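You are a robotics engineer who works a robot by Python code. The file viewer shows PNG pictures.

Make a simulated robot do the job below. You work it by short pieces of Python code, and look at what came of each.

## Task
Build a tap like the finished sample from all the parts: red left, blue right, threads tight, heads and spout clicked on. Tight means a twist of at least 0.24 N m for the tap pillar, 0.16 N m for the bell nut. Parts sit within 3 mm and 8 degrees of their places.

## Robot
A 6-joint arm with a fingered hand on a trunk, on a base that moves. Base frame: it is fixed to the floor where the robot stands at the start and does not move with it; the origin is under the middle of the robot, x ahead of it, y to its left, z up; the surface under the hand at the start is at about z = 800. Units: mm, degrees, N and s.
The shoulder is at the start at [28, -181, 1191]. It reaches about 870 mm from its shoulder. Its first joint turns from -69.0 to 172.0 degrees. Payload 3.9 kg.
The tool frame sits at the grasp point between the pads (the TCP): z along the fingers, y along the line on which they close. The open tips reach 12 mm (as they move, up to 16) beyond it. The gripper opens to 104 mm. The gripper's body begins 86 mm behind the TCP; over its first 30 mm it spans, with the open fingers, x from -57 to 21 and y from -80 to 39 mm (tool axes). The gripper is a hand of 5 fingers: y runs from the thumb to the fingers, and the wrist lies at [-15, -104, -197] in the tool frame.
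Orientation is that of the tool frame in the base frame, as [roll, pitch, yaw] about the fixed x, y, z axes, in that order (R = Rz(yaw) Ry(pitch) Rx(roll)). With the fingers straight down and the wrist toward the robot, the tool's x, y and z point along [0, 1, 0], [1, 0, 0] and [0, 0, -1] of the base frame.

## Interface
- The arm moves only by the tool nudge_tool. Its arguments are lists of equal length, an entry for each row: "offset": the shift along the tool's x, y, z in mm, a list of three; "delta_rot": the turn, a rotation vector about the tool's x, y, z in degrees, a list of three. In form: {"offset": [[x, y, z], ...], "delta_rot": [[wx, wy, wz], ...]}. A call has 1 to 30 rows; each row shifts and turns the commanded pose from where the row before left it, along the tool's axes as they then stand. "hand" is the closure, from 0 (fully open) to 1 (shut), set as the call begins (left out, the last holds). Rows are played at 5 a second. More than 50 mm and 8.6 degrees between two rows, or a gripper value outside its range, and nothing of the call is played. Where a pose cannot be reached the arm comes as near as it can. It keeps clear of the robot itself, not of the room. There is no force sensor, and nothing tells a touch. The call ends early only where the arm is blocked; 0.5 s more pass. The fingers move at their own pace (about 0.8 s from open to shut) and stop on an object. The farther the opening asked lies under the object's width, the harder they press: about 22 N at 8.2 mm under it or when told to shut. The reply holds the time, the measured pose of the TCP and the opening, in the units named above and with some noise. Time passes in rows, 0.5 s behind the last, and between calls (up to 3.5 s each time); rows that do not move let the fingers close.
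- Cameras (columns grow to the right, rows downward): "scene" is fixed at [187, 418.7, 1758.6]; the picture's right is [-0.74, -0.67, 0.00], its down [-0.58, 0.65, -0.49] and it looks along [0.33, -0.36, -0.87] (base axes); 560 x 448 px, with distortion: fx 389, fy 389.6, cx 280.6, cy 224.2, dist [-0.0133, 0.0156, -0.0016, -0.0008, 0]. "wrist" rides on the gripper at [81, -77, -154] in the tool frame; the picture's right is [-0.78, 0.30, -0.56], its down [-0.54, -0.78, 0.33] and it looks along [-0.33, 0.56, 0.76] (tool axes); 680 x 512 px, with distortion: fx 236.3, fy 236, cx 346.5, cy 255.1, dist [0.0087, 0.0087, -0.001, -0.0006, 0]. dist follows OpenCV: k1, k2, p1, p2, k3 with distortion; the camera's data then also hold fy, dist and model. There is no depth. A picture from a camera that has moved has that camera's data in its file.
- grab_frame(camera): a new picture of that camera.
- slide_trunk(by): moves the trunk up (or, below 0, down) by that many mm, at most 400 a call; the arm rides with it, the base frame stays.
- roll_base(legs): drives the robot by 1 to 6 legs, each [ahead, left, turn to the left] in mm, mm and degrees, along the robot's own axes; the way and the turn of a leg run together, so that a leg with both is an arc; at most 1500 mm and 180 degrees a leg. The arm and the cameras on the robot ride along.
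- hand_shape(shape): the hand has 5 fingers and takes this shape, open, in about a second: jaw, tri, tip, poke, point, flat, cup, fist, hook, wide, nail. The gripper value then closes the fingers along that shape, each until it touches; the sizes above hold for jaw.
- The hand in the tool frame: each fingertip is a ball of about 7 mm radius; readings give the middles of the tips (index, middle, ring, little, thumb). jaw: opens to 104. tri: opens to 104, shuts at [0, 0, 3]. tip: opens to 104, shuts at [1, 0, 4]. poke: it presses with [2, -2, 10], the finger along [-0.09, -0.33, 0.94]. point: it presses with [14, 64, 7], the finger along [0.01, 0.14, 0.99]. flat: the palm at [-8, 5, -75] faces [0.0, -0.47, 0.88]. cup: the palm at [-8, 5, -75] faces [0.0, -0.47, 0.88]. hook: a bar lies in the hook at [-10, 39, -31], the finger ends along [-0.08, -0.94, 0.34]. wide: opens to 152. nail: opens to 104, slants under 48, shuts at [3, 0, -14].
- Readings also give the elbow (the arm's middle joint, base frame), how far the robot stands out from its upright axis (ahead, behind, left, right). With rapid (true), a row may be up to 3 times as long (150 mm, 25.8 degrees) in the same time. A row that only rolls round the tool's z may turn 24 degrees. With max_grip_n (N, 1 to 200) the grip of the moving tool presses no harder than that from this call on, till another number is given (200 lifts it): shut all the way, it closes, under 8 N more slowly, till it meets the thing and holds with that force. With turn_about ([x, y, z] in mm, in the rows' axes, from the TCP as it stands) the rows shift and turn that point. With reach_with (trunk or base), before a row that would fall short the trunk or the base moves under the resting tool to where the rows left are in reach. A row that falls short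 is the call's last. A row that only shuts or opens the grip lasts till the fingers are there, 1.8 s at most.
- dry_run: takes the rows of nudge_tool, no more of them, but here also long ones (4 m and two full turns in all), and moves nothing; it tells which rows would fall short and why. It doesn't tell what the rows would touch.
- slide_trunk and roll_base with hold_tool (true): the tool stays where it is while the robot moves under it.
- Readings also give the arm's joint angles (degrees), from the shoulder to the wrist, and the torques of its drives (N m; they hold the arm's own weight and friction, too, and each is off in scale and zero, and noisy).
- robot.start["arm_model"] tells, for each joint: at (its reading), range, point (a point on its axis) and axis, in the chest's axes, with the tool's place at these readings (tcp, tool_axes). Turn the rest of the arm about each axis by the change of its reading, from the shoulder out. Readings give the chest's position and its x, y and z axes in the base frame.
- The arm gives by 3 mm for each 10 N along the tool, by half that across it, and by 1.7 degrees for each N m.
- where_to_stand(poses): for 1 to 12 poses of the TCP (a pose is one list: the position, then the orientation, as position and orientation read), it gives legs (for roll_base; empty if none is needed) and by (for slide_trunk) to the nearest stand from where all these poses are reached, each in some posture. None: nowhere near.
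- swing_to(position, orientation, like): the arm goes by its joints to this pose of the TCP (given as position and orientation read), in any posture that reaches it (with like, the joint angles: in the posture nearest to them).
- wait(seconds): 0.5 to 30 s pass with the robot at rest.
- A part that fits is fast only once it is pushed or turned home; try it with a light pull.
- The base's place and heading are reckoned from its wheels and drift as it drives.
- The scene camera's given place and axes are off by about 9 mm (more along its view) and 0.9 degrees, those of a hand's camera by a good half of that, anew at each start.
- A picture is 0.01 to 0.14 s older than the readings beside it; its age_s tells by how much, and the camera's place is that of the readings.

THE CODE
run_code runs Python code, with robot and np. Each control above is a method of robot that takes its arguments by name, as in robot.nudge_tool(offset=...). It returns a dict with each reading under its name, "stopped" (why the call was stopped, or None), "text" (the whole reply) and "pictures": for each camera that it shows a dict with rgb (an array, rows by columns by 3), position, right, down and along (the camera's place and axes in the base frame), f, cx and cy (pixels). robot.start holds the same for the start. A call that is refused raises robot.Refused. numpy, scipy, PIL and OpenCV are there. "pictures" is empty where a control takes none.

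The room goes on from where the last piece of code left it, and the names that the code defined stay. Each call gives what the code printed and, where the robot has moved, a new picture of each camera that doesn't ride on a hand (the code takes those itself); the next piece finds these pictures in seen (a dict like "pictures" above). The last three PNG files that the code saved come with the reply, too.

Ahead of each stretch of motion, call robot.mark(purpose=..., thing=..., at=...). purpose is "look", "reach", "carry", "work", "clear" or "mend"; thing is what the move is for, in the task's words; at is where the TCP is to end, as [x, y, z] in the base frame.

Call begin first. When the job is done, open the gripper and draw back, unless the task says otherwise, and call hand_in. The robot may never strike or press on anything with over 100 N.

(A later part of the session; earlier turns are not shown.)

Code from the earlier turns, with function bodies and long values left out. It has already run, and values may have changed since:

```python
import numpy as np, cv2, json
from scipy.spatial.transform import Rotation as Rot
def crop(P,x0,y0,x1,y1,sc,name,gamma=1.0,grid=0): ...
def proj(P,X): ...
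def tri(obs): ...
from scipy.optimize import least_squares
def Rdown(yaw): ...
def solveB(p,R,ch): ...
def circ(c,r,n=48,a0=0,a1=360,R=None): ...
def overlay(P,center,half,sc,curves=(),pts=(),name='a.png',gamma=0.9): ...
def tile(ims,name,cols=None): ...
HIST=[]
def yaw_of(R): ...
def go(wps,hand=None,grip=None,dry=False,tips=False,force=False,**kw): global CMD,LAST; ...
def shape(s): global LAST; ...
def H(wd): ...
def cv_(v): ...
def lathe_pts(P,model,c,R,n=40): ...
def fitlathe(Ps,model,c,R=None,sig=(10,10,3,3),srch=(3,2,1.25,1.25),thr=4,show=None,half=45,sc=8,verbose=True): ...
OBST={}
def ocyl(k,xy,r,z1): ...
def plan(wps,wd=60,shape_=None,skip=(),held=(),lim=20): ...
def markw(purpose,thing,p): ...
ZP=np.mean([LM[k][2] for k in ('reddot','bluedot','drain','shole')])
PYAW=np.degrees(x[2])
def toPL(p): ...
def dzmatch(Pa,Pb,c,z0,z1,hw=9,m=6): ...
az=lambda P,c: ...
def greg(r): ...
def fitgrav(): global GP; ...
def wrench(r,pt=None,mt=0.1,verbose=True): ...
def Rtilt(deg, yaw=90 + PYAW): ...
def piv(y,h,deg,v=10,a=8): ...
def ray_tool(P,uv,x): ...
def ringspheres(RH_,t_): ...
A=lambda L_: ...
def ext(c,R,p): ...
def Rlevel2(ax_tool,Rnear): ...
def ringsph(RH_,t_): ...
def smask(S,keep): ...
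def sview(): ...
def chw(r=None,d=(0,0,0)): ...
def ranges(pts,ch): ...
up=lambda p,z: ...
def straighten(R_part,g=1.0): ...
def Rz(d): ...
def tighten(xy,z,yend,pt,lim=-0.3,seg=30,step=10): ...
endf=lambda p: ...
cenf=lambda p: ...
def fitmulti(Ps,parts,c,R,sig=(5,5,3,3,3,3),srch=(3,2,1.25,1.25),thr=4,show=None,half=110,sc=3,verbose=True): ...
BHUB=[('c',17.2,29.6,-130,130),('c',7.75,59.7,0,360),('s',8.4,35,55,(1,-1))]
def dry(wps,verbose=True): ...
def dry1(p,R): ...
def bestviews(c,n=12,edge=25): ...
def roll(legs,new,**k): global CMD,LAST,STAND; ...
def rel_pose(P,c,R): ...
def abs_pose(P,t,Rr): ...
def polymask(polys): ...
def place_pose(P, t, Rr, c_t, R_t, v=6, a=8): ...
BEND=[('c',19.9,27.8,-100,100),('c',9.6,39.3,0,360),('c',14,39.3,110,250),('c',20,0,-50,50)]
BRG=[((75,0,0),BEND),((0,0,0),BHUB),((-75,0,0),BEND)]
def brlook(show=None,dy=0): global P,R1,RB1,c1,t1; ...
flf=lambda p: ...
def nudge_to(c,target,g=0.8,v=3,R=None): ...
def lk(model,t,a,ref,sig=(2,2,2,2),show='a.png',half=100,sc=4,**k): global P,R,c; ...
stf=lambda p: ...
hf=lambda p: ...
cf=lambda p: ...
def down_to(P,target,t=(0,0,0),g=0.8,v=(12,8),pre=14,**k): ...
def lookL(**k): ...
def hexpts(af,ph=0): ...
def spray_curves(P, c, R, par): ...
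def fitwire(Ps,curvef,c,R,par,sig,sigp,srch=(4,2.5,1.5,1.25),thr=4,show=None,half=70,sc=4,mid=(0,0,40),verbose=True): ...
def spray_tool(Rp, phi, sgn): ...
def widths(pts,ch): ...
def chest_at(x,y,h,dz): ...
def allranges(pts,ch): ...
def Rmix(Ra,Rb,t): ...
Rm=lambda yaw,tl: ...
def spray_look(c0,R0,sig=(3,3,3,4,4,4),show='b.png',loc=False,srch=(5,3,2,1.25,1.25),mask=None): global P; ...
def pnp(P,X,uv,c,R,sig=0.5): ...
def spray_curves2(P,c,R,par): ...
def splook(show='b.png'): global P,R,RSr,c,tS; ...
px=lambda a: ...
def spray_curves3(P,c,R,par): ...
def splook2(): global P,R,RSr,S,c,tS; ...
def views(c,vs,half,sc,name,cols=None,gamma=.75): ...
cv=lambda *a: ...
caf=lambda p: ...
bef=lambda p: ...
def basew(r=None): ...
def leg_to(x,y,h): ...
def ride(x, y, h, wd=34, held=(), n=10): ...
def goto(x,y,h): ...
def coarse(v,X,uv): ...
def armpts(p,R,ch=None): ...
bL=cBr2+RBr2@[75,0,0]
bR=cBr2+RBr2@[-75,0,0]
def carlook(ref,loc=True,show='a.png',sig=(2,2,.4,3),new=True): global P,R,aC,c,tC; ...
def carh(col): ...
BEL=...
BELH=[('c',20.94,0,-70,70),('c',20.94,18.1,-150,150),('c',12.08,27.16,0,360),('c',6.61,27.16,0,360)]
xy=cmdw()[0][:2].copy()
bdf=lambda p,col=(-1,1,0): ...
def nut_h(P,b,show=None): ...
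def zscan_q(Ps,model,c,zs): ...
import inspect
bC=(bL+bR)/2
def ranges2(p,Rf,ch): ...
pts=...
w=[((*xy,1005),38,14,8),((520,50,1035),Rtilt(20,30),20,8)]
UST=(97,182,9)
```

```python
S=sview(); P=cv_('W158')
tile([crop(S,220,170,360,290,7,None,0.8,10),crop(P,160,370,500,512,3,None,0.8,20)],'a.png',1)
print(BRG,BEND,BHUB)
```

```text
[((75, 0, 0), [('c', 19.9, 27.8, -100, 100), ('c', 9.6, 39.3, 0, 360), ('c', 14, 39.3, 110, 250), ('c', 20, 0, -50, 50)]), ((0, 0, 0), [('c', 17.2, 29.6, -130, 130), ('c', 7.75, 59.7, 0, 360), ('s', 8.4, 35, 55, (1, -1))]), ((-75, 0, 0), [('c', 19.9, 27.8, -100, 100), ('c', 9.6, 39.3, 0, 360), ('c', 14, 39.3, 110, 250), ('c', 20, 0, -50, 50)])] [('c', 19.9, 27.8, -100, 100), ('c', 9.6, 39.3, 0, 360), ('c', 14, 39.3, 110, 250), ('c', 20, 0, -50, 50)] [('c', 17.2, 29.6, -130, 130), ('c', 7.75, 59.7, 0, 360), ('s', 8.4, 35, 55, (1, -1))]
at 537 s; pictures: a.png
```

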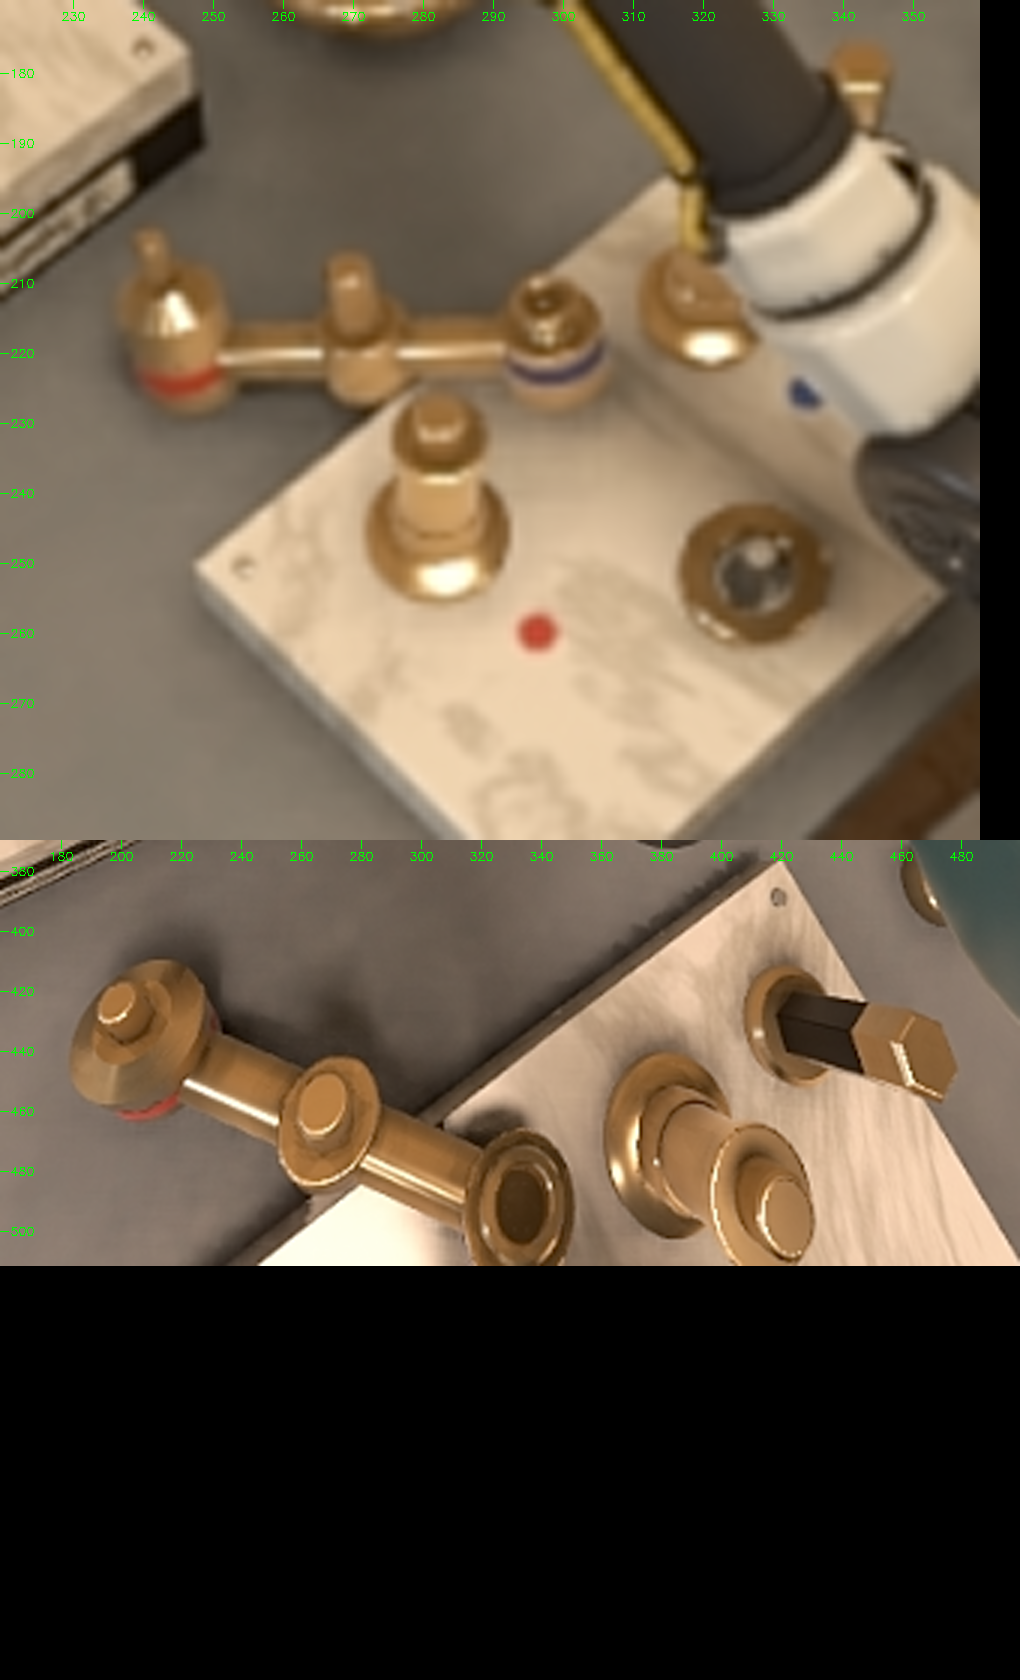

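```python
for nm,s,w in (('stem',(241.2,204.2),(198.5,425)),('post',(269.5,208),(267,457.5)),('bore',(297.5,212.5),(333.5,491))):
    X,e=tri([(S,np.array(s)),(P,np.array(w))]); print(nm,X.round(1),e)
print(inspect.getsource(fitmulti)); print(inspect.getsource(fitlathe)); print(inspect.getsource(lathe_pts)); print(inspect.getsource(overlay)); print(BEL,BELH)
for i,(cm,me,r) in enumerate(HIST):
    if 225<r['time_s']<300:
        Rr=cm[1]; print(i,round(r['time_s'],1),cm[0].round(1),me[0].round(1),'yaw %.0f'%yaw_of(Rr),'z',Rr[:,2].round(2),'w',r['width'],r['shape'],r['robot x, y, heading'])
```

```text
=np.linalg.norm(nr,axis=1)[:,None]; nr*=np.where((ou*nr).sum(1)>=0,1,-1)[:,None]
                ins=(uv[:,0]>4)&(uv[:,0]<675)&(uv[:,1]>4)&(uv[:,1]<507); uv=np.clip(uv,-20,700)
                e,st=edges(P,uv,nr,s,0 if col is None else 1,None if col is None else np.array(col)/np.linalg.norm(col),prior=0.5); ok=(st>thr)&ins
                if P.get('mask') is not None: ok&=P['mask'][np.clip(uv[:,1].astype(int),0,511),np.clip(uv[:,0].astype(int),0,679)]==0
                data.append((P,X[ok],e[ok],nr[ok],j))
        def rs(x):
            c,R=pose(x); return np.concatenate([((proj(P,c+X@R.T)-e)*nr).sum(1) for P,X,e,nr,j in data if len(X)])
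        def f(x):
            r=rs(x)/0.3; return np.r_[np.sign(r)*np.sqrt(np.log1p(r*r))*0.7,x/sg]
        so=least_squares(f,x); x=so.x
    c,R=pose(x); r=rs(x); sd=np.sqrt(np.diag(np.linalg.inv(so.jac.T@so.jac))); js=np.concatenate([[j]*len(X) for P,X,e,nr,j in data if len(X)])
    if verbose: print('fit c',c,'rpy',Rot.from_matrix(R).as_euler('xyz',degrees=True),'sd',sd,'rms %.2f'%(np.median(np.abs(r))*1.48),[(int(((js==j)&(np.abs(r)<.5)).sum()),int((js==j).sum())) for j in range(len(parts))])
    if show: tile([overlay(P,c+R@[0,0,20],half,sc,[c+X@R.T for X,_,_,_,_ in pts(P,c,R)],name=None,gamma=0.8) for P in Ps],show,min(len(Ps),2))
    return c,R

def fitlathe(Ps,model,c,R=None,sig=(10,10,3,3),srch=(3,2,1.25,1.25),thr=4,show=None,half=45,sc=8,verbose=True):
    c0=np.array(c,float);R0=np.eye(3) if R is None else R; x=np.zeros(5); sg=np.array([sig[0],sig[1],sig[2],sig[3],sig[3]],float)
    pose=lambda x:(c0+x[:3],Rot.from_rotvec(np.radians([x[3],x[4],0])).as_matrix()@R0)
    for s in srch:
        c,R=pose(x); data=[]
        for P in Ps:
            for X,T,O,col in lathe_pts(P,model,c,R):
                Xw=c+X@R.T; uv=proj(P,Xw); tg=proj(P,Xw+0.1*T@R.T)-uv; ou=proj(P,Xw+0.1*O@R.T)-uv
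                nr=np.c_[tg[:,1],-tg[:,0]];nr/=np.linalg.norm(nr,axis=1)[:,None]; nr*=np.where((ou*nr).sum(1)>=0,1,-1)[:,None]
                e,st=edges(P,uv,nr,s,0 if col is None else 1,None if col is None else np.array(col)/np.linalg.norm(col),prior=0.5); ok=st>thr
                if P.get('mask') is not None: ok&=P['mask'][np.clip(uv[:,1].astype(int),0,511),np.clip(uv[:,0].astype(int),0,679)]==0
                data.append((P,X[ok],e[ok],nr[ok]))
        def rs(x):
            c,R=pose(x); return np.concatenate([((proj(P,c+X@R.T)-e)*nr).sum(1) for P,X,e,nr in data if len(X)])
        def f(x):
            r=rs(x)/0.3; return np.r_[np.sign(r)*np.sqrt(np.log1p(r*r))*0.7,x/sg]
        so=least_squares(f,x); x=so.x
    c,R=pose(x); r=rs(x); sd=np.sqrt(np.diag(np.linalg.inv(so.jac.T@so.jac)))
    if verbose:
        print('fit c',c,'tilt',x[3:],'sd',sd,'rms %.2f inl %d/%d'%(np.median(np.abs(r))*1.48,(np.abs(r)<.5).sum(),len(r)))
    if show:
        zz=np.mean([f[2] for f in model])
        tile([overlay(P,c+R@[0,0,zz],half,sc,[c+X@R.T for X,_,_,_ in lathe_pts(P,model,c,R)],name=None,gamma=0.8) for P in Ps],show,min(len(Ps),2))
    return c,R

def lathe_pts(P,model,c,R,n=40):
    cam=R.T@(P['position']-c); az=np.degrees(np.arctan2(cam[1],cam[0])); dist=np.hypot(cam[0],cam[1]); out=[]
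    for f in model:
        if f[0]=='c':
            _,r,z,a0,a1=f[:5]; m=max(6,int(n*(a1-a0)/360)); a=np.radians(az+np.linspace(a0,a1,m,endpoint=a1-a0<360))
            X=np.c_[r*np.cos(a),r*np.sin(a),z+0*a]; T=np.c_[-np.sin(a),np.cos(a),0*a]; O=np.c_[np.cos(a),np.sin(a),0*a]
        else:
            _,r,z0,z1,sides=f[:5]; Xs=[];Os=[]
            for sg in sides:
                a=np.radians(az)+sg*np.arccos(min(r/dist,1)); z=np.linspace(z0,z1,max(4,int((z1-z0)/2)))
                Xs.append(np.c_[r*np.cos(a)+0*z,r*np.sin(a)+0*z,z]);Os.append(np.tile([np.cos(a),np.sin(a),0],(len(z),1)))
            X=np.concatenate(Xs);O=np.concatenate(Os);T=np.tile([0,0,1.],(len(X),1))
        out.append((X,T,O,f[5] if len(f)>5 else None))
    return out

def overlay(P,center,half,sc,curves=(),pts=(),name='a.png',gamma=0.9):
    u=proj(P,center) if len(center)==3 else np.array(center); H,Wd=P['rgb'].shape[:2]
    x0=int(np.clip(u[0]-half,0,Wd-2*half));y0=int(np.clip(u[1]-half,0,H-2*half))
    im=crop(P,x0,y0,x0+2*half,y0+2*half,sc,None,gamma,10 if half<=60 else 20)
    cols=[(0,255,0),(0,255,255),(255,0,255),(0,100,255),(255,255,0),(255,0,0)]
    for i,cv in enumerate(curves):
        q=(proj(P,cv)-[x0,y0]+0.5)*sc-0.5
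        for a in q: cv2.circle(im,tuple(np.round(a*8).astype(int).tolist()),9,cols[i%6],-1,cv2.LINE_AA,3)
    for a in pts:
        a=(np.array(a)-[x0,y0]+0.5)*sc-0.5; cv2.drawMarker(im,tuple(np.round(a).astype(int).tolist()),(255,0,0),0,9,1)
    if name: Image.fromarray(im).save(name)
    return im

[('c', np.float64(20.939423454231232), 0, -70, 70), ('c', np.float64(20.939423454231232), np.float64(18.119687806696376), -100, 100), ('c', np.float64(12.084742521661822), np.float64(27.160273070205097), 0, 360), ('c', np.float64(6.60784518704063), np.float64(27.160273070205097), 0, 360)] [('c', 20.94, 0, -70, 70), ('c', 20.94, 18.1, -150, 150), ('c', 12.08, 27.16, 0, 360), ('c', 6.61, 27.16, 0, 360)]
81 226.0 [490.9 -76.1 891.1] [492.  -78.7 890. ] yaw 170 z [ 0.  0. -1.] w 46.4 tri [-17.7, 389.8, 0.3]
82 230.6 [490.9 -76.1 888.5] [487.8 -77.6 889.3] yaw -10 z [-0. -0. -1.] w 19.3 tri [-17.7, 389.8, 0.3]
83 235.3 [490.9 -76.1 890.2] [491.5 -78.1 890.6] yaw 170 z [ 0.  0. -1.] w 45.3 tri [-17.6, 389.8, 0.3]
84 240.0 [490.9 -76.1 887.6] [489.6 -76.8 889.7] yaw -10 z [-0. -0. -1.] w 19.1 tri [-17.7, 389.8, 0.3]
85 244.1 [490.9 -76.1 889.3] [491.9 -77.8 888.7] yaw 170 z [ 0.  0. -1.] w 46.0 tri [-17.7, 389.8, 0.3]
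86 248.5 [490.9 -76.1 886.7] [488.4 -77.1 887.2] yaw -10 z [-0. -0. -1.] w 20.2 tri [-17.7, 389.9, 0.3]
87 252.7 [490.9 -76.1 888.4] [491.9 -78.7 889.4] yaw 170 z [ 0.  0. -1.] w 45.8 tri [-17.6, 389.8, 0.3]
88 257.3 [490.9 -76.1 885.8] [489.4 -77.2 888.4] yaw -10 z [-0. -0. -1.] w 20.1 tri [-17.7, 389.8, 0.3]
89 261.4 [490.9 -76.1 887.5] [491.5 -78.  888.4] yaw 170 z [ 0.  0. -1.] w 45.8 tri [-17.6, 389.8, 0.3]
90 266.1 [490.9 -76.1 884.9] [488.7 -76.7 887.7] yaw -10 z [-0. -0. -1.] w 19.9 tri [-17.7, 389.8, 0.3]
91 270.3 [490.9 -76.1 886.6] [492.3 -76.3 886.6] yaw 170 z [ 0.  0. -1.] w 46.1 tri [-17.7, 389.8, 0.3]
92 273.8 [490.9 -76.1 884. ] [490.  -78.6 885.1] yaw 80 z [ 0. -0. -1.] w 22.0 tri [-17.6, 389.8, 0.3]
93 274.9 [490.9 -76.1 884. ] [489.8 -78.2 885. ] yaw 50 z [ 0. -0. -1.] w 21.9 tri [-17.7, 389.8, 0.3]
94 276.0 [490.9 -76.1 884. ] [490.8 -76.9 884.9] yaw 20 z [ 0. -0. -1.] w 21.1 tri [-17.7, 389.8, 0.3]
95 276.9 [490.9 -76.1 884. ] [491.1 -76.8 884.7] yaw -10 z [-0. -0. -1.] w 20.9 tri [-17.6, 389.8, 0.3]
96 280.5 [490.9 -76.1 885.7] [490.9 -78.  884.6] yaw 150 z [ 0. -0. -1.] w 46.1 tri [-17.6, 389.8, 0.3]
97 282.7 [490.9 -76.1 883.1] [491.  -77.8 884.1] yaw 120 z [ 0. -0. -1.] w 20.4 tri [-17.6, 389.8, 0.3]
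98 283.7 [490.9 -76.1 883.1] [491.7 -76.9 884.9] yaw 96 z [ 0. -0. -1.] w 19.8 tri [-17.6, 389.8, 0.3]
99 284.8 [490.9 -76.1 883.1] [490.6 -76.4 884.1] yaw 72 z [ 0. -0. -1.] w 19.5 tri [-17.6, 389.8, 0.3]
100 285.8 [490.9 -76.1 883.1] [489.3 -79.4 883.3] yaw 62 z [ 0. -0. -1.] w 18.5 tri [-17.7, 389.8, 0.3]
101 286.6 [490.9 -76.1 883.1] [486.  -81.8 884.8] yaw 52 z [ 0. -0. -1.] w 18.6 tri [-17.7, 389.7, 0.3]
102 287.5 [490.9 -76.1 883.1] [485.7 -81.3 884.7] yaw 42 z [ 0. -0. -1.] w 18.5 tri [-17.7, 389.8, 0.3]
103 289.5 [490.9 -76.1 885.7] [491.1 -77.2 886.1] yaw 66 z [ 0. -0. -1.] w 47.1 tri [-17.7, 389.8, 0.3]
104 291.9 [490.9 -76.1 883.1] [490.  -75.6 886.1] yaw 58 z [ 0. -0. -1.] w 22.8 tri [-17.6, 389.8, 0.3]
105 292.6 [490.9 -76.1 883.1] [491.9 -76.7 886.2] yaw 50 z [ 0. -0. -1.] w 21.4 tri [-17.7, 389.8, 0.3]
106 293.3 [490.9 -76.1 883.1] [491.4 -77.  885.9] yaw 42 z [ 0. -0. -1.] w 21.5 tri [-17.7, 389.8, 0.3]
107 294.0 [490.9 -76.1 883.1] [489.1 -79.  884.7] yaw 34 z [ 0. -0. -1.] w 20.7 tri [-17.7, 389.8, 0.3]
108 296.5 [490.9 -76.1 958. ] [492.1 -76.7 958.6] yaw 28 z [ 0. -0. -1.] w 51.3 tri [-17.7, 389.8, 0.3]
at 537 s; pictures: none, as the robot has not moved
```

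```python
Xs={}
for nm,s,w in (('stem',(241.2,204.2),(198.5,425)),('post',(269.5,208),(267,457.5)),('bore',(297.5,212.5),(333.5,491))):
    X,e=tri([(S,np.array(s)),(P,np.array(w))]); print(nm,X.round(1),e); Xs[nm]=X
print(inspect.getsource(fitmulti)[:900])
for i,(cm,me,r) in enumerate(HIST):
    if 295<r['time_s']<335:
        Rr=cm[1]; print(i,round(r['time_s'],1),cm[0].round(1),me[0].round(1),'yaw %.0f'%yaw_of(Rr),'z',Rr[:,2].round(2),'w',r['width'],r['shape'],r['robot x, y, heading'],r['fingertips'][0],r['fingertips'][1],r['fingertips'][4])
```

```text
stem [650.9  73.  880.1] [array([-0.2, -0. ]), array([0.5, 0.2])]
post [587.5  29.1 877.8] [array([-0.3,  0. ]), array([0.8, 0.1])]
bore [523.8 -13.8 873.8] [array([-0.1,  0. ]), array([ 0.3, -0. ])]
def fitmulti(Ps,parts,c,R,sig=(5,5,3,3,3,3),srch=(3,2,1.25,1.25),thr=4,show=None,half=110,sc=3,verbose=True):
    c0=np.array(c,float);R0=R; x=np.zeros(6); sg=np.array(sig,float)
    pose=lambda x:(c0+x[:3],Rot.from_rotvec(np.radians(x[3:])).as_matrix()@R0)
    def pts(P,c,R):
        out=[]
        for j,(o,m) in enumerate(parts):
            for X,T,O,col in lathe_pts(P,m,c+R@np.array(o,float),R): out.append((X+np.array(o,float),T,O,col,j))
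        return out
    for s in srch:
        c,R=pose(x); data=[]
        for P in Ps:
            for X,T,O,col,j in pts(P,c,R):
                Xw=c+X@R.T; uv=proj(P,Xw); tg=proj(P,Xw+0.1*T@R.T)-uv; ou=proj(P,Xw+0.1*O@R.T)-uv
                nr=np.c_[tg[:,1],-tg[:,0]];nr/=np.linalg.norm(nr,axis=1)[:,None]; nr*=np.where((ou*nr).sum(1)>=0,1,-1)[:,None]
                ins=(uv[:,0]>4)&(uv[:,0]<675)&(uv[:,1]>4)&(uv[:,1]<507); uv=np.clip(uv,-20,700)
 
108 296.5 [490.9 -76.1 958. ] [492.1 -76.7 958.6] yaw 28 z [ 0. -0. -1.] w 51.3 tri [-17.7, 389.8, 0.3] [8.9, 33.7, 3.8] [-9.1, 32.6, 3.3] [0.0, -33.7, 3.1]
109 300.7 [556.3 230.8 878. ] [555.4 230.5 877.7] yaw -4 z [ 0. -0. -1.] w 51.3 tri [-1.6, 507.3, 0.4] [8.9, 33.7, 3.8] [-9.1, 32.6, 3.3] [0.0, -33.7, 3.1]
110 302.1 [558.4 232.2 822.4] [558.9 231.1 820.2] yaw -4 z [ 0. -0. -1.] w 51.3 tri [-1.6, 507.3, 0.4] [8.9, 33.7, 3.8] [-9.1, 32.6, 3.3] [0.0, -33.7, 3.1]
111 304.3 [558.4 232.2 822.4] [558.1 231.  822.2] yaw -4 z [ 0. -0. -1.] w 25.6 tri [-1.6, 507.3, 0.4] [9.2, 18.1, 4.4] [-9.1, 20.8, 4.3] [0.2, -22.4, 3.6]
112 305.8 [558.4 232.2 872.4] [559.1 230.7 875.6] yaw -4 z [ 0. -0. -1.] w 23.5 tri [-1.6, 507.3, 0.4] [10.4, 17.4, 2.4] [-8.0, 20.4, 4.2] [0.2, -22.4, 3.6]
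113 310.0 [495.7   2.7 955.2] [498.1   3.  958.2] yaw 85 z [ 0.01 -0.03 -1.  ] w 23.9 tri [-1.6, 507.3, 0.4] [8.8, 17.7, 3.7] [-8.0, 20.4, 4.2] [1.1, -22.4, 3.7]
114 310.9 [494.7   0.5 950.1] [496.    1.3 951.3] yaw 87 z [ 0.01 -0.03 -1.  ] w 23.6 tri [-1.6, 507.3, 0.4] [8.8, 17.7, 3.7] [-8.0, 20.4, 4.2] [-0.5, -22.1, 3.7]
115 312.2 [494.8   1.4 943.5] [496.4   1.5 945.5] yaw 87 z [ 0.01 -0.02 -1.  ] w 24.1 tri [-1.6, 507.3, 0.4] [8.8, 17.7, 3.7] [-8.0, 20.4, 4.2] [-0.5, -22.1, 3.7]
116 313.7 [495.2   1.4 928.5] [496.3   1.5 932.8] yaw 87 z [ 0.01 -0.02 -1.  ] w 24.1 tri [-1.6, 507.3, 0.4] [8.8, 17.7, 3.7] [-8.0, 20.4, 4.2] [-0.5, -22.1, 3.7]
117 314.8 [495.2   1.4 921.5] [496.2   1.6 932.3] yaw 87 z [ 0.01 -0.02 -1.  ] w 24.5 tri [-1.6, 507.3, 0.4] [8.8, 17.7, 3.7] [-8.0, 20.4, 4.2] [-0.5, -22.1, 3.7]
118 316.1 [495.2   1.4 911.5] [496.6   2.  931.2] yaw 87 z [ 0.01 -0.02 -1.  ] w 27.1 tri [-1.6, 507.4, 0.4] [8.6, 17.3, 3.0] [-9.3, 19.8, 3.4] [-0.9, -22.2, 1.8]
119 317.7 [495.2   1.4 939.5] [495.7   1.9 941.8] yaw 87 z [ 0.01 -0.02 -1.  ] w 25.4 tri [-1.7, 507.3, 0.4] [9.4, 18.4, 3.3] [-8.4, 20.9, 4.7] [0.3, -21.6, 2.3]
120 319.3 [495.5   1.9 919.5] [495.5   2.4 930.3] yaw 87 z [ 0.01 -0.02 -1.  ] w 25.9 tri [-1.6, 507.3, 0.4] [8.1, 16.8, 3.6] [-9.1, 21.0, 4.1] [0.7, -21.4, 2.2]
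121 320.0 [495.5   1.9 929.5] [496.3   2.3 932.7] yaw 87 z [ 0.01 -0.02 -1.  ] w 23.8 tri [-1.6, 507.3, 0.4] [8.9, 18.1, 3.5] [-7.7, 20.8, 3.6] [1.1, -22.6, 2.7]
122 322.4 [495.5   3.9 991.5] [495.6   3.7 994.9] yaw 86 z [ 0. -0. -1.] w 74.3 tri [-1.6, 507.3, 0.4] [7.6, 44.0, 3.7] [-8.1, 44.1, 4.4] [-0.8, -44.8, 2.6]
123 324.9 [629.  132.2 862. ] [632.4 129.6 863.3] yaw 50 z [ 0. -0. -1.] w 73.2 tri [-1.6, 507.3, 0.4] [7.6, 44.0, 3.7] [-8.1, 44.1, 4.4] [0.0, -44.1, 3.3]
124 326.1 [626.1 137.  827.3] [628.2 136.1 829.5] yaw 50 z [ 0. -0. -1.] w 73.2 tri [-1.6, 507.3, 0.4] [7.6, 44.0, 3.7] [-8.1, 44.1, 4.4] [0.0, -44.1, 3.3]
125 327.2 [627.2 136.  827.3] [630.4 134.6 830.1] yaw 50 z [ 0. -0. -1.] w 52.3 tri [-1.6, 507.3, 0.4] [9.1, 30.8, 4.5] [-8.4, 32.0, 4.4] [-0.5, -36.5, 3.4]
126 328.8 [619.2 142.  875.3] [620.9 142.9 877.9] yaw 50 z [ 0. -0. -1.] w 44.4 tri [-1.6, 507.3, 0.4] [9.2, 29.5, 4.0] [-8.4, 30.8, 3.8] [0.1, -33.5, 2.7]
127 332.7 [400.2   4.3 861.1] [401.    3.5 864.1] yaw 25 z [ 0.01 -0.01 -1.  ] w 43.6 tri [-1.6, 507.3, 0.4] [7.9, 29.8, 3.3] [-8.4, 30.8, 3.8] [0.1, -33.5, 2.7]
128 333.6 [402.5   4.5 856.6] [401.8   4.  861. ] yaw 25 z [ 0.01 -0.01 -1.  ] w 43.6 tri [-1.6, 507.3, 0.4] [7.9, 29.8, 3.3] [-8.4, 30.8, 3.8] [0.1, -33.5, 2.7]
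at 537 s; pictures: none, as the robot has not moved
```

```python
A=np.array([[75,0,73.5],[0,0,59.7],[-75,0,39.3]]); B=np.array([Xs['stem'],Xs['post'],Xs['bore']])
ux=B[0]-B[2]; yw=np.degrees(np.arctan2(ux[1],ux[0]))
def f(x): 
    R=Rot.from_euler('xyz',x[3:],degrees=True).as_matrix(); return np.r_[(x[:3]+A@R.T-B).ravel(),x[3]/3]
so=least_squares(f,[580,25,818,0,11,yw]); print(so.x.round(1),so.fun.round(1))
cb=so.x[:3]; Rb=Rot.from_euler('xyz',so.x[3:],degrees=True).as_matrix()
LEND=[('c',20.94,28.5+18.1,0,360),('c',12.08,28.5+27.16,0,360),('c',5.6,73.5,0,360)]
BRG2=[((75,0,0),LEND),((0,0,0),[('c',17.2,29.6,0,360),('c',7.75,59.7,0,360)]),((-75,0,0),[('c', 19.9, 27.8, 0, 360), ('c', 9.6, 39.3, 0, 360)])]
P=cv_('W158'); P['mask']=None
cb,Rb=fitmulti([P,S],BRG2,cb,Rb,sig=(3,3,3,3,2,2),show='a.png',half=110,sc=4)
for e in (75,-75): 
    rim=cb+(circ(np.array([e,0,0.]),20,60))@Rb.T; print(e,(cb+Rb@[e,0,0]).round(1),rim[:,2].min().round(1))
```

```text
[578.7  23.6 820.7   0.2  10.5  34.4] [-0.2 -0.3 -0.8  0.2  0.6  1.6 -0.  -0.2 -0.8  0.1]
fit c [578.66  23.28 820.77] rpy [ 0.17 11.17 34.04] sd [0.21 0.25 0.28 0.28 0.25 0.06] rms 0.39 [(48, 63), (67, 81), (50, 71)]
75 [639.6  64.5 806.2] 802.4
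-75 [517.7 -17.9 835.3] 831.4
at 537 s; pictures: a.png
```

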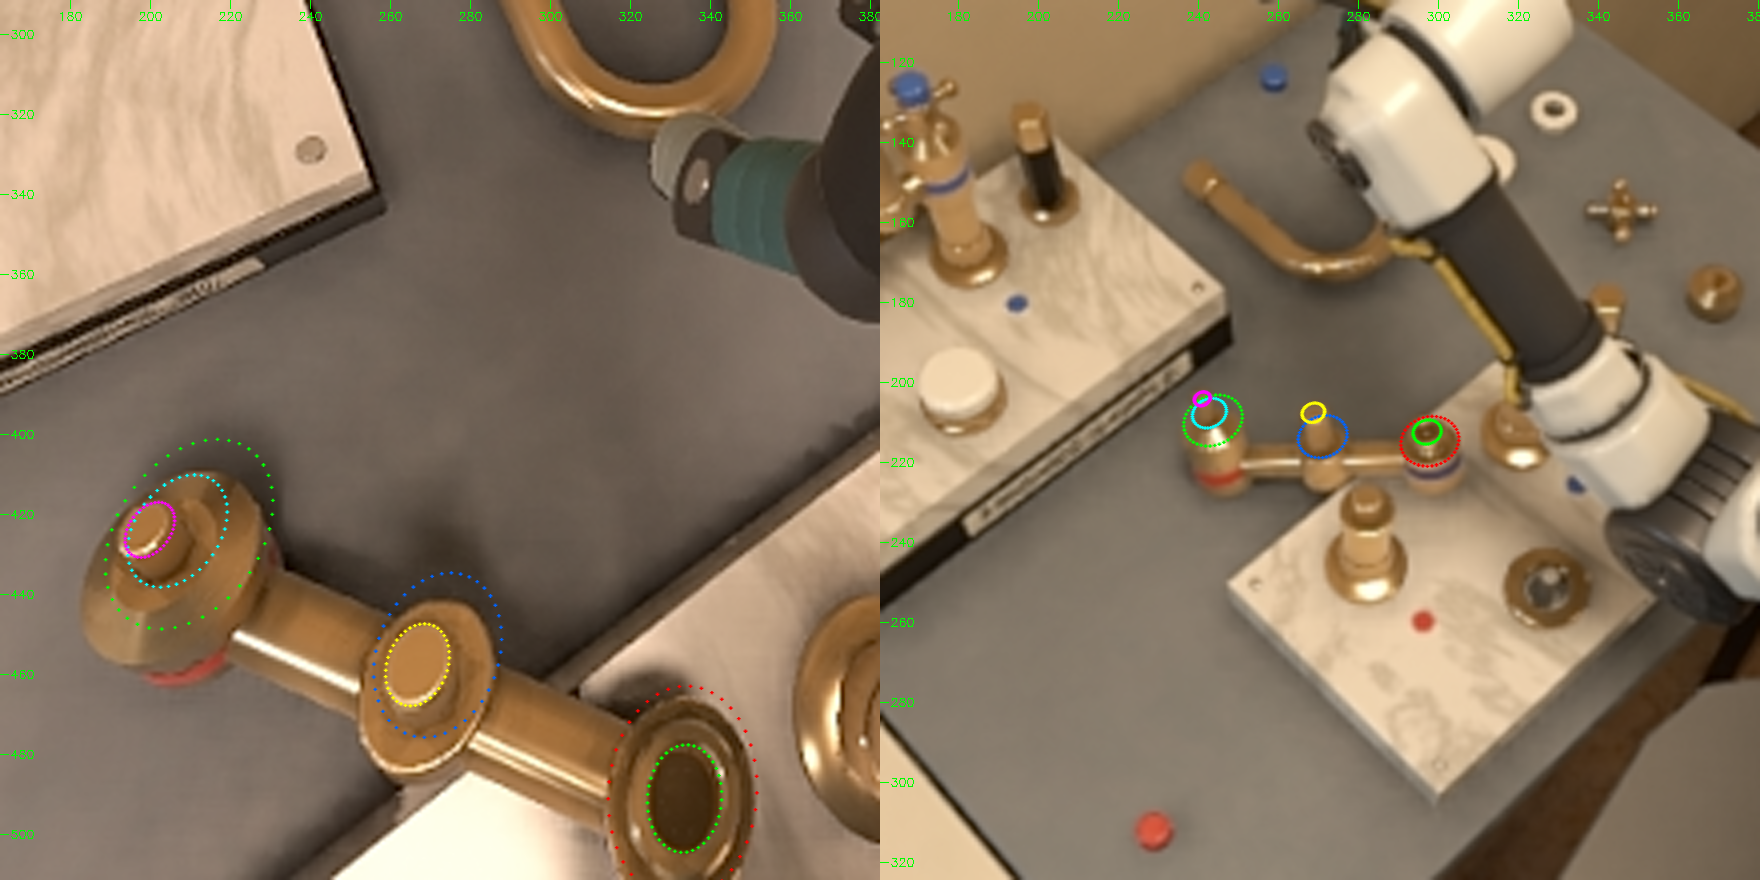

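```python
obs=[(P,(75,0,46.6),(206,434)),(P,(75,0,73.5),(198.5,425)),(P,(0,0,29.6),(269,463.5)),(P,(0,0,59.7),(267,457.5)),(P,(-75,0,39.3),(333.5,491)),
     (S,(75,0,73.5),(241.2,204.2)),(S,(0,0,59.7),(269.5,208)),(S,(-75,0,39.3),(297.5,212.5))]
def f(x): 
    R=Rot.from_euler('xyz',x[3:],degrees=True).as_matrix(); return np.concatenate([proj(Q,x[:3]+R@np.array(a,float))-u for Q,a,u in obs])
so=least_squares(f,[580,25,818,0,11,yw]); print(so.x.round(1),so.fun.round(1))
cb=so.x[:3]; Rb=Rot.from_euler('xyz',so.x[3:],degrees=True).as_matrix()
cb,Rb=fitmulti([P,S],BRG2,cb,Rb,sig=(3,3,3,3,3,3),srch=(2,1.5,1.25,1.25),show='a.png',half=110,sc=4)
for e in (75,0,-75): 
    rim=cb+(circ(np.array([e,0,0.]),20 if e else 17.2,60))@Rb.T; print(e,(cb+Rb@[e,0,0]).round(1),rim[rim[:,2].argmin()].round(1), toPL(cb+Rb@[e,0,0]))
```

```text
[569.1  35.4 822.7  16.   11.5  38.1] [-0.8 -0.8  0.8  0.6 -0.3  0.1  0.1 -0.1  0.5  0.1 -0.1  0.8 -0.6 -0.3 -0.1 -0.1]
fit c [570.5   33.77 822.47] rpy [13.82 11.45 37.59] sd [0.15 0.18 0.23 0.22 0.19 0.05] rms 0.26 [(102, 106), (91, 106), (67, 76)]
75 [628.7  78.6 807.6] [647.4  74.7 801.4] [182.91  89.1  -23.2 ]
0 [570.5  33.8 822.5] [586.5  30.4 817.2] [127.75  40.52  -8.31]
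-75 [512.3 -11.1 837.4] [530.9 -14.9 831.2] [72.59 -8.07  6.58]
at 537 s; pictures: a.png
```

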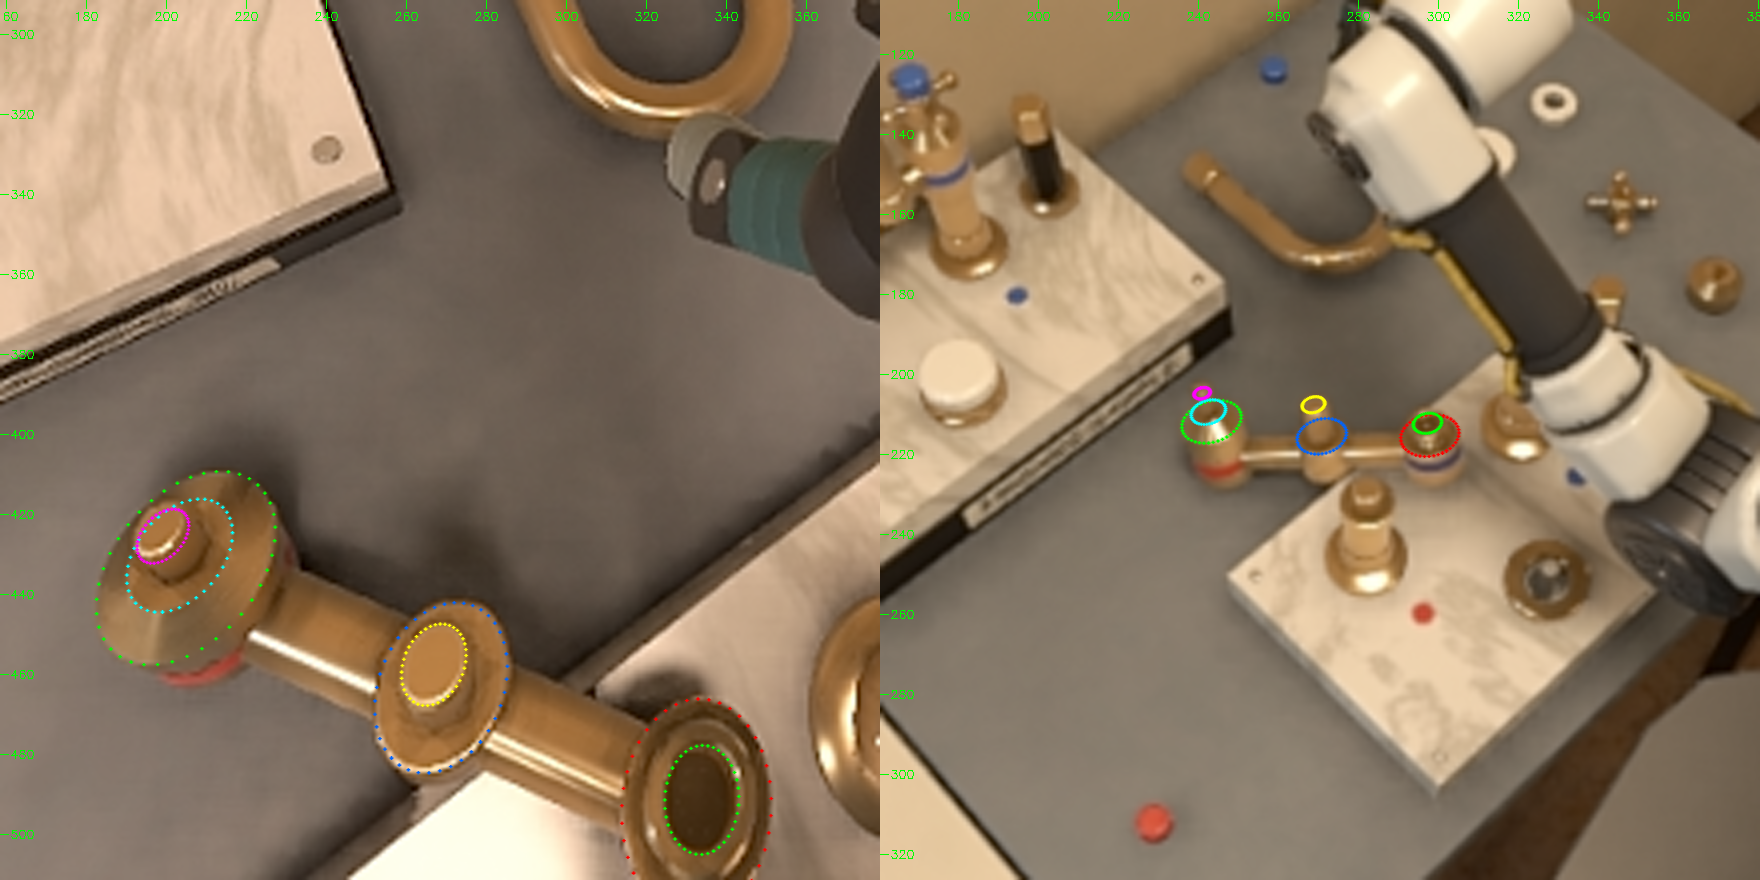

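```python
Rg=Rb@np.diag([1,-1,-1.]); pg=cb+Rb@[0,0,21]
print(pg,yaw_of(Rg),Rg[:,2])
Rpl=Rdown(90+PYAW+0.0); ppl=up(bC,913+21)
tests={'pick':(pg,Rg),'hov':(pg-Rg[:,2]*60,Rg),'mid':(np.array([570,20,985.]),Rdown(55)),'pre':(ppl+[0,0,35],Rpl),'place':(ppl,Rpl),'out':(ppl+[0,0,75],Rpl)}
def tst(st,dz=70):
    ch=chest_at(*st,dz); o=[]
    for k,(p,R) in tests.items():
        q=solveB(p,R,ch); o.append('%s %s'%(k,'-' if q is None else '%.0f'%(q[1]+.3*q[0]+2)))
    return o
for st in [(95,179,9),(60,200,10),(70,200,20),(90,230,20),(40,260,10),(60,240,12),(50,230,15),(60,260,15),(40,300,8),(5,375,0),(60,330,10),(30,200,10),(40,180,15),(60,180,20)]:
    print(st,tst(st))
```

```text
[576.77  32.26 842.46] 37.59021655245519 [-0.3   0.07 -0.95]
(95, 179, 9) ['pick -', 'hov -', 'mid -', 'pre -', 'place -', 'out -']
(60, 200, 10) ['pick 4', 'hov 6', 'mid -', 'pre 8', 'place 6', 'out 10']
(70, 200, 20) ['pick 11', 'hov 14', 'mid 11', 'pre 26', 'place 21', 'out 34']
(90, 230, 20) ['pick 13', 'hov 17', 'mid 16', 'pre 51', 'place 33', 'out -']
(40, 260, 10) ['pick 12', 'hov 14', 'mid 12', 'pre 27', 'place 23', 'out 32']
(60, 240, 12) ['pick 10', 'hov 12', 'mid 9', 'pre 25', 'place 21', 'out 30']
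(50, 230, 15) ['pick 12', 'hov 15', 'mid 12', 'pre 27', 'place 23', 'out 34']
(60, 260, 15) ['pick 15', 'hov 17', 'mid 17', 'pre 41', 'place 33', 'out 63']
(40, 300, 8) ['pick 15', 'hov 17', 'mid 17', 'pre 35', 'place 31', 'out 41']
(5, 375, 0) ['pick -', 'hov 22', 'mid 20', 'pre 34', 'place 32', 'out 37']
(60, 330, 10) ['pick 19', 'hov 21', 'mid 25', 'pre 57', 'place 45', 'out -']
(30, 200, 10) ['pick 7', 'hov 9', 'mid 2', 'pre 10', 'place 8', 'out 12']
(40, 180, 15) ['pick 8', 'hov 10', 'mid 4', 'pre 11', 'place 9', 'out 13']
(60, 180, 20) ['pick 10', 'hov 13', 'mid 7', 'pre 18', 'place 15', 'out 23']
at 537 s; pictures: none, as the robot has not moved
```

```python
VST=(55,240,12); ride(*VST)
markw('mend','bridge',pg)
goto(*VST); P=lookL(stand=True,srch=(12,8,5,3,2,1.25),show='a.png'); print(basew())
```

```text
ride end [ 632.   23. 1038.] yaw 42 {'leg': 35} [-28.6, 67.7, 3.09]
538.7 [62.9, 248.6, 12.3] None [ 631.7    22.82 1037.1 ] [ 629.4    19.34 1034.7 ]
W159
loc W159 [ 0.08 -0.16 -0.26  0.03 -0.04  0.03] [ -8.55 -11.61  -0.57] rms 0.21 inl 198/201 ['bluedot', 'smp_red', 'smp_blue', 'eF', 'eN', 'eL', 'sFL', 'smp_sNR', 'smp_sFR', 'esN', 'esR']
(np.float64(56.82855980979991), np.float64(241.29866827410976), np.float64(11.733561773914031))
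at 539 s; pictures: scene, a.png
```

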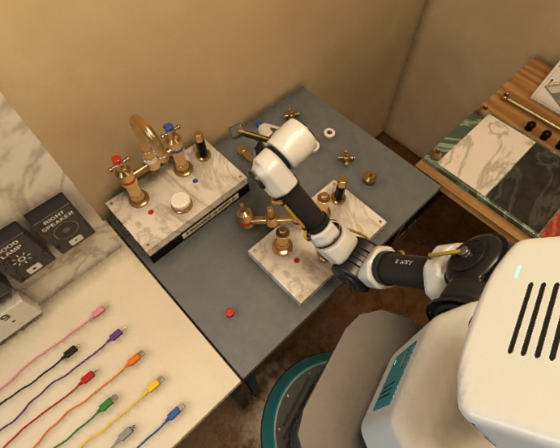

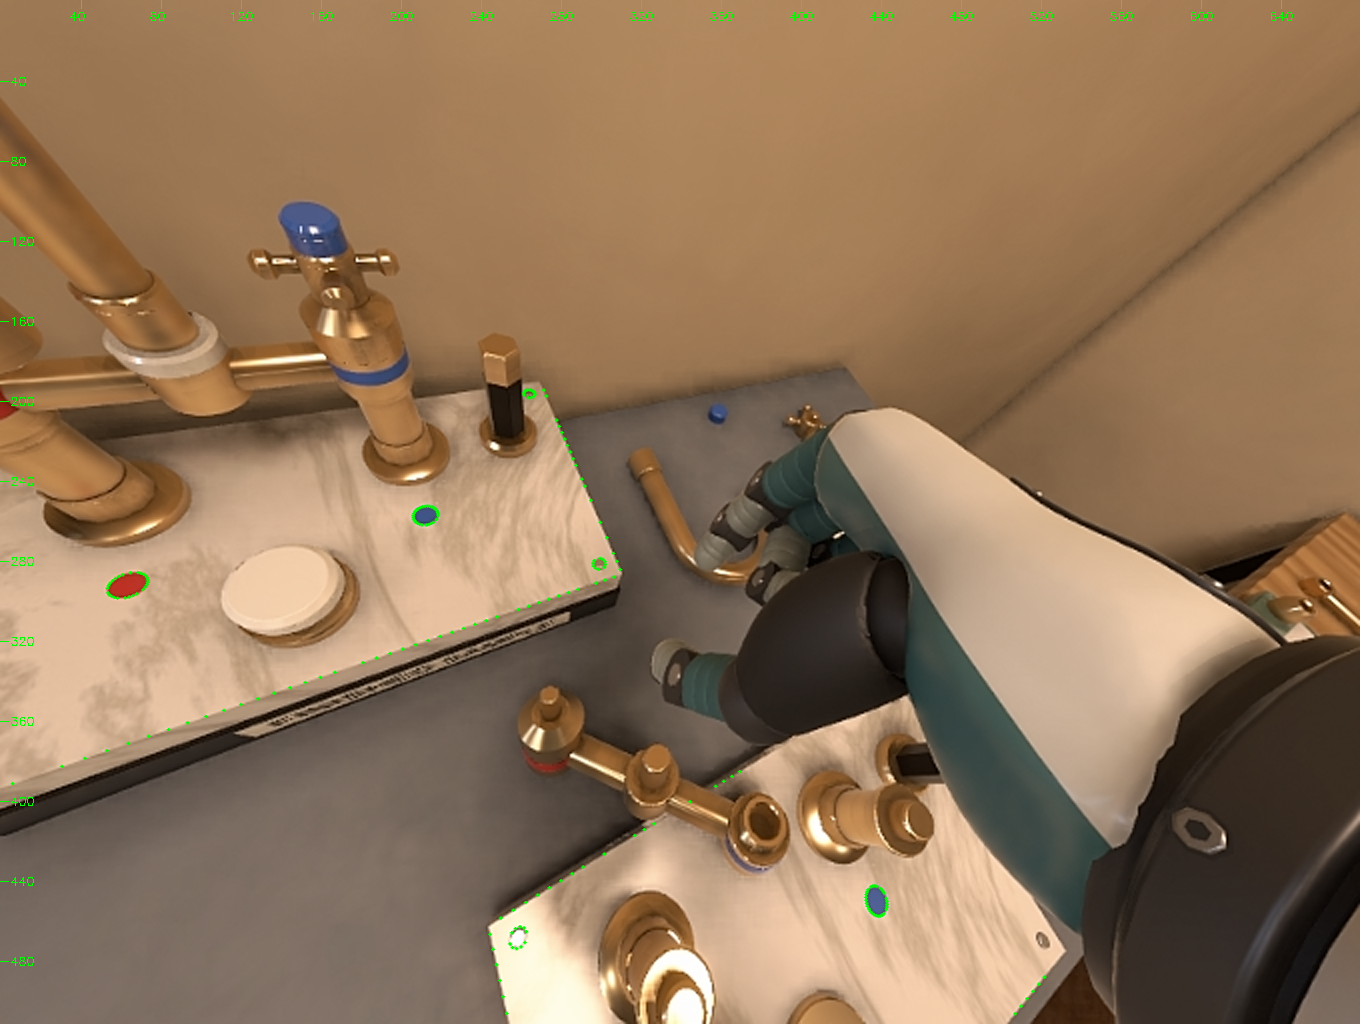

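```python
P1=cv_('W158'); P1['mask']=None; P=cv_('W159'); P['mask']=None
cb,Rb=fitmulti([P1,P],BRG2,cb,Rb,sig=(3,3,3,3,3,3),srch=(2,1.5,1.25,1.25),show='a.png',half=100,sc=4)
SAVE={k:OBST.pop(k) for k in ('brR','brB','brC','brH','brT','stemL','bellL')}
for k,o,r,z in (('fL',(75,0,30),24,60),('fS',(75,0,65),8,74),('fR',(-75,0,20),23,42),('fP',(0,0,50),10,62)):
    ocyl(k,cb+Rb@o,r,(cb+Rb@[o[0],0,z])[2])
Rg=Rb@np.diag([1,-1,-1.]); pg=cb+Rb@[0,0,21]; print(pg,yaw_of(Rg))
w=[(pg-Rg[:,2]*110,Rg,25,8),(pg-Rg[:,2]*55,Rg,18,8),(pg,Rg,10,8)]
Q=plan(w,wd=52,shape_='tri',lim=30); dry(w)
```

```text
fit c [570.84  33.61 821.86] rpy [13.34 11.31 37.55] sd [0.13 0.15 0.23 0.19 0.17 0.04] rms 0.18 [(105, 108), (95, 107), (80, 89)]
[576.97  32.21 841.9 ] 37.54749786156291
model q min [  25.    2.   83.  -25. -115.   48.] max [  37.    9.  108.  -15. -104.   55.] bad []
clear fP/tip 7@14, plate/tip 7@14, fP/curl 7@14, fR/curl 13@14, fP/fing 14@14, fP/thumb 15@11, rosL/tip 23@14, table/tip 23@14, plate/thumb 25@14
15 rows
15 every row is in reach
at 539 s; pictures: scene, a.png
```

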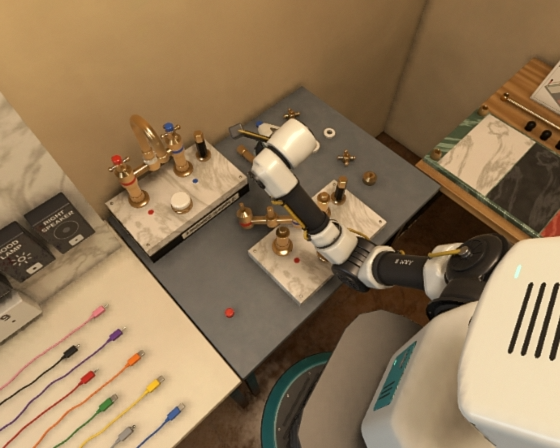

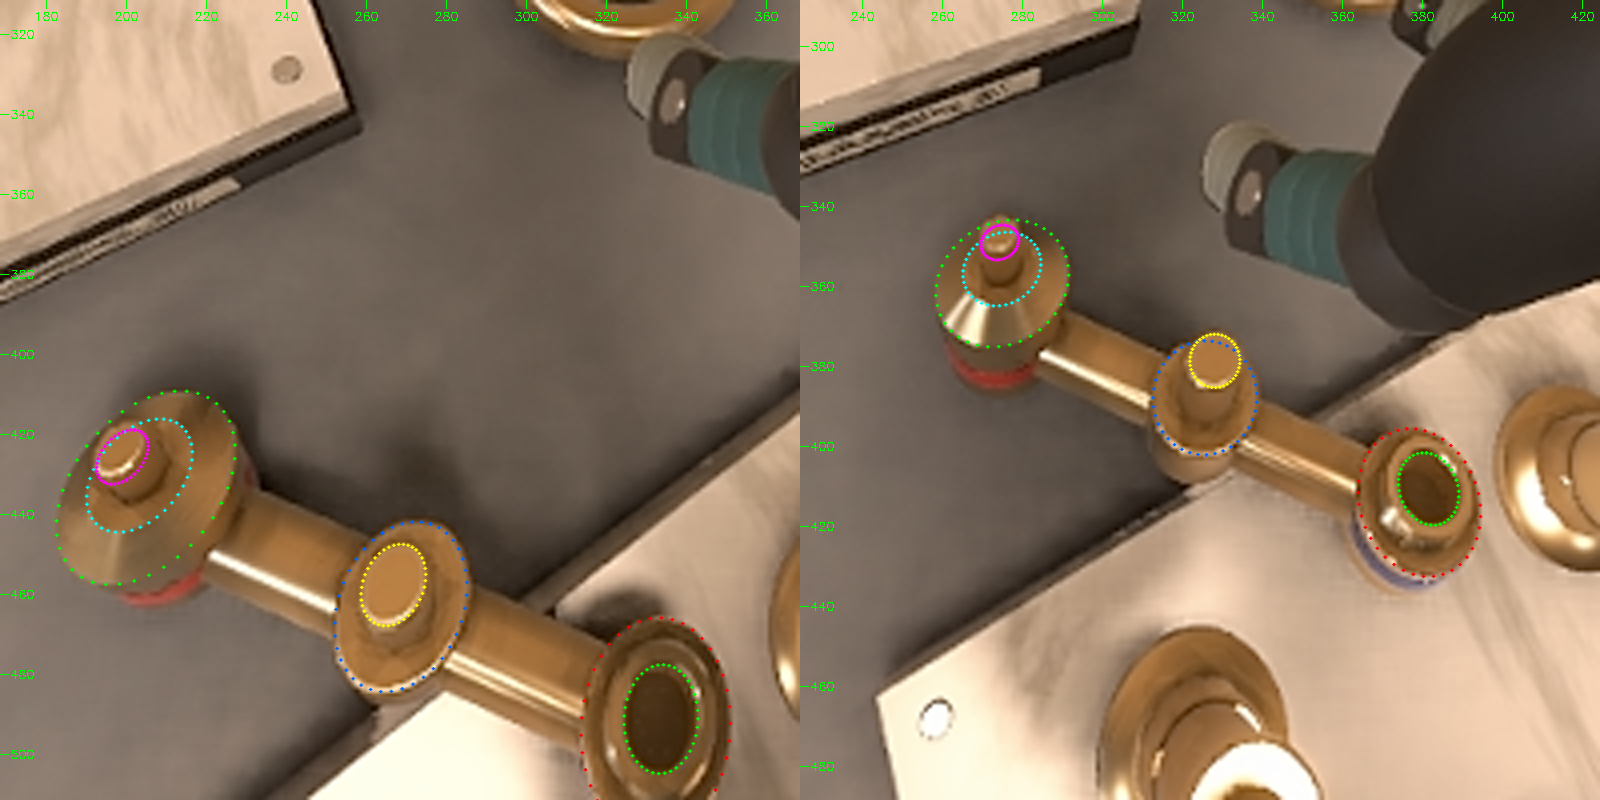

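```python
markw('mend','bridge',pg)
shape('tri'); go(w[:2],hand=H(52),tips=True)
P=lookL(); P['mask']=None
cb2,Rb2=fitmulti([P],BRG2[:2],cb,Rb,sig=(1.5,1.5,1.5,.7,.7,.7),srch=(2,1.5,1.25,1.25),show='a.png',half=130,sc=4)
print(Rg.T@(pg-P['tw'][0]))
```

```text
tri 101.4 [[7.8, 57.4, 2.9], [-8.6, 53.7, 4.9], [-25.0, -7.3, -55.7], [-35.5, -7.6, -60.4], [-0.2, -58.2, 1.8]] None
t 541.9 pos [596.75  28.75 894.4 ] yaw 37.5 dev [3.73 0.21 0.03] rdev [-0.18 -0.15  0.03] w 51.0 stop None
   q [31.2, 2.3, 0.0, 83.5, -25.9, -109.9, 50.8] tau [14.96, 2.36, 0.29, 6.14, -1.12, 0.27, 0.01]
   tips [[8.9, 33.3, 3.8], [-9.4, 31.3, 3.7], [-25.0, -7.3, -55.7], [-35.5, -7.6, -60.4], [-0.2, -33.9, 2.8]]
W160
loc W160 [-0.58 -0.88 -1.7   0.01 -0.08  0.06]  rms 0.18 inl 139/153 ['reddot', 'eF', 'eN', 'eL', 'sFL', 'sNR', 'esN', 'esR']
fit c [570.59  33.58 822.72] rpy [13.76 11.43 37.59] sd [0.2  0.27 0.27 0.29 0.22 0.1 ] rms 0.28 [(53, 57), (31, 45)]
[-3.42 -1.65 57.1 ]
at 542 s; pictures: scene, a.png
```

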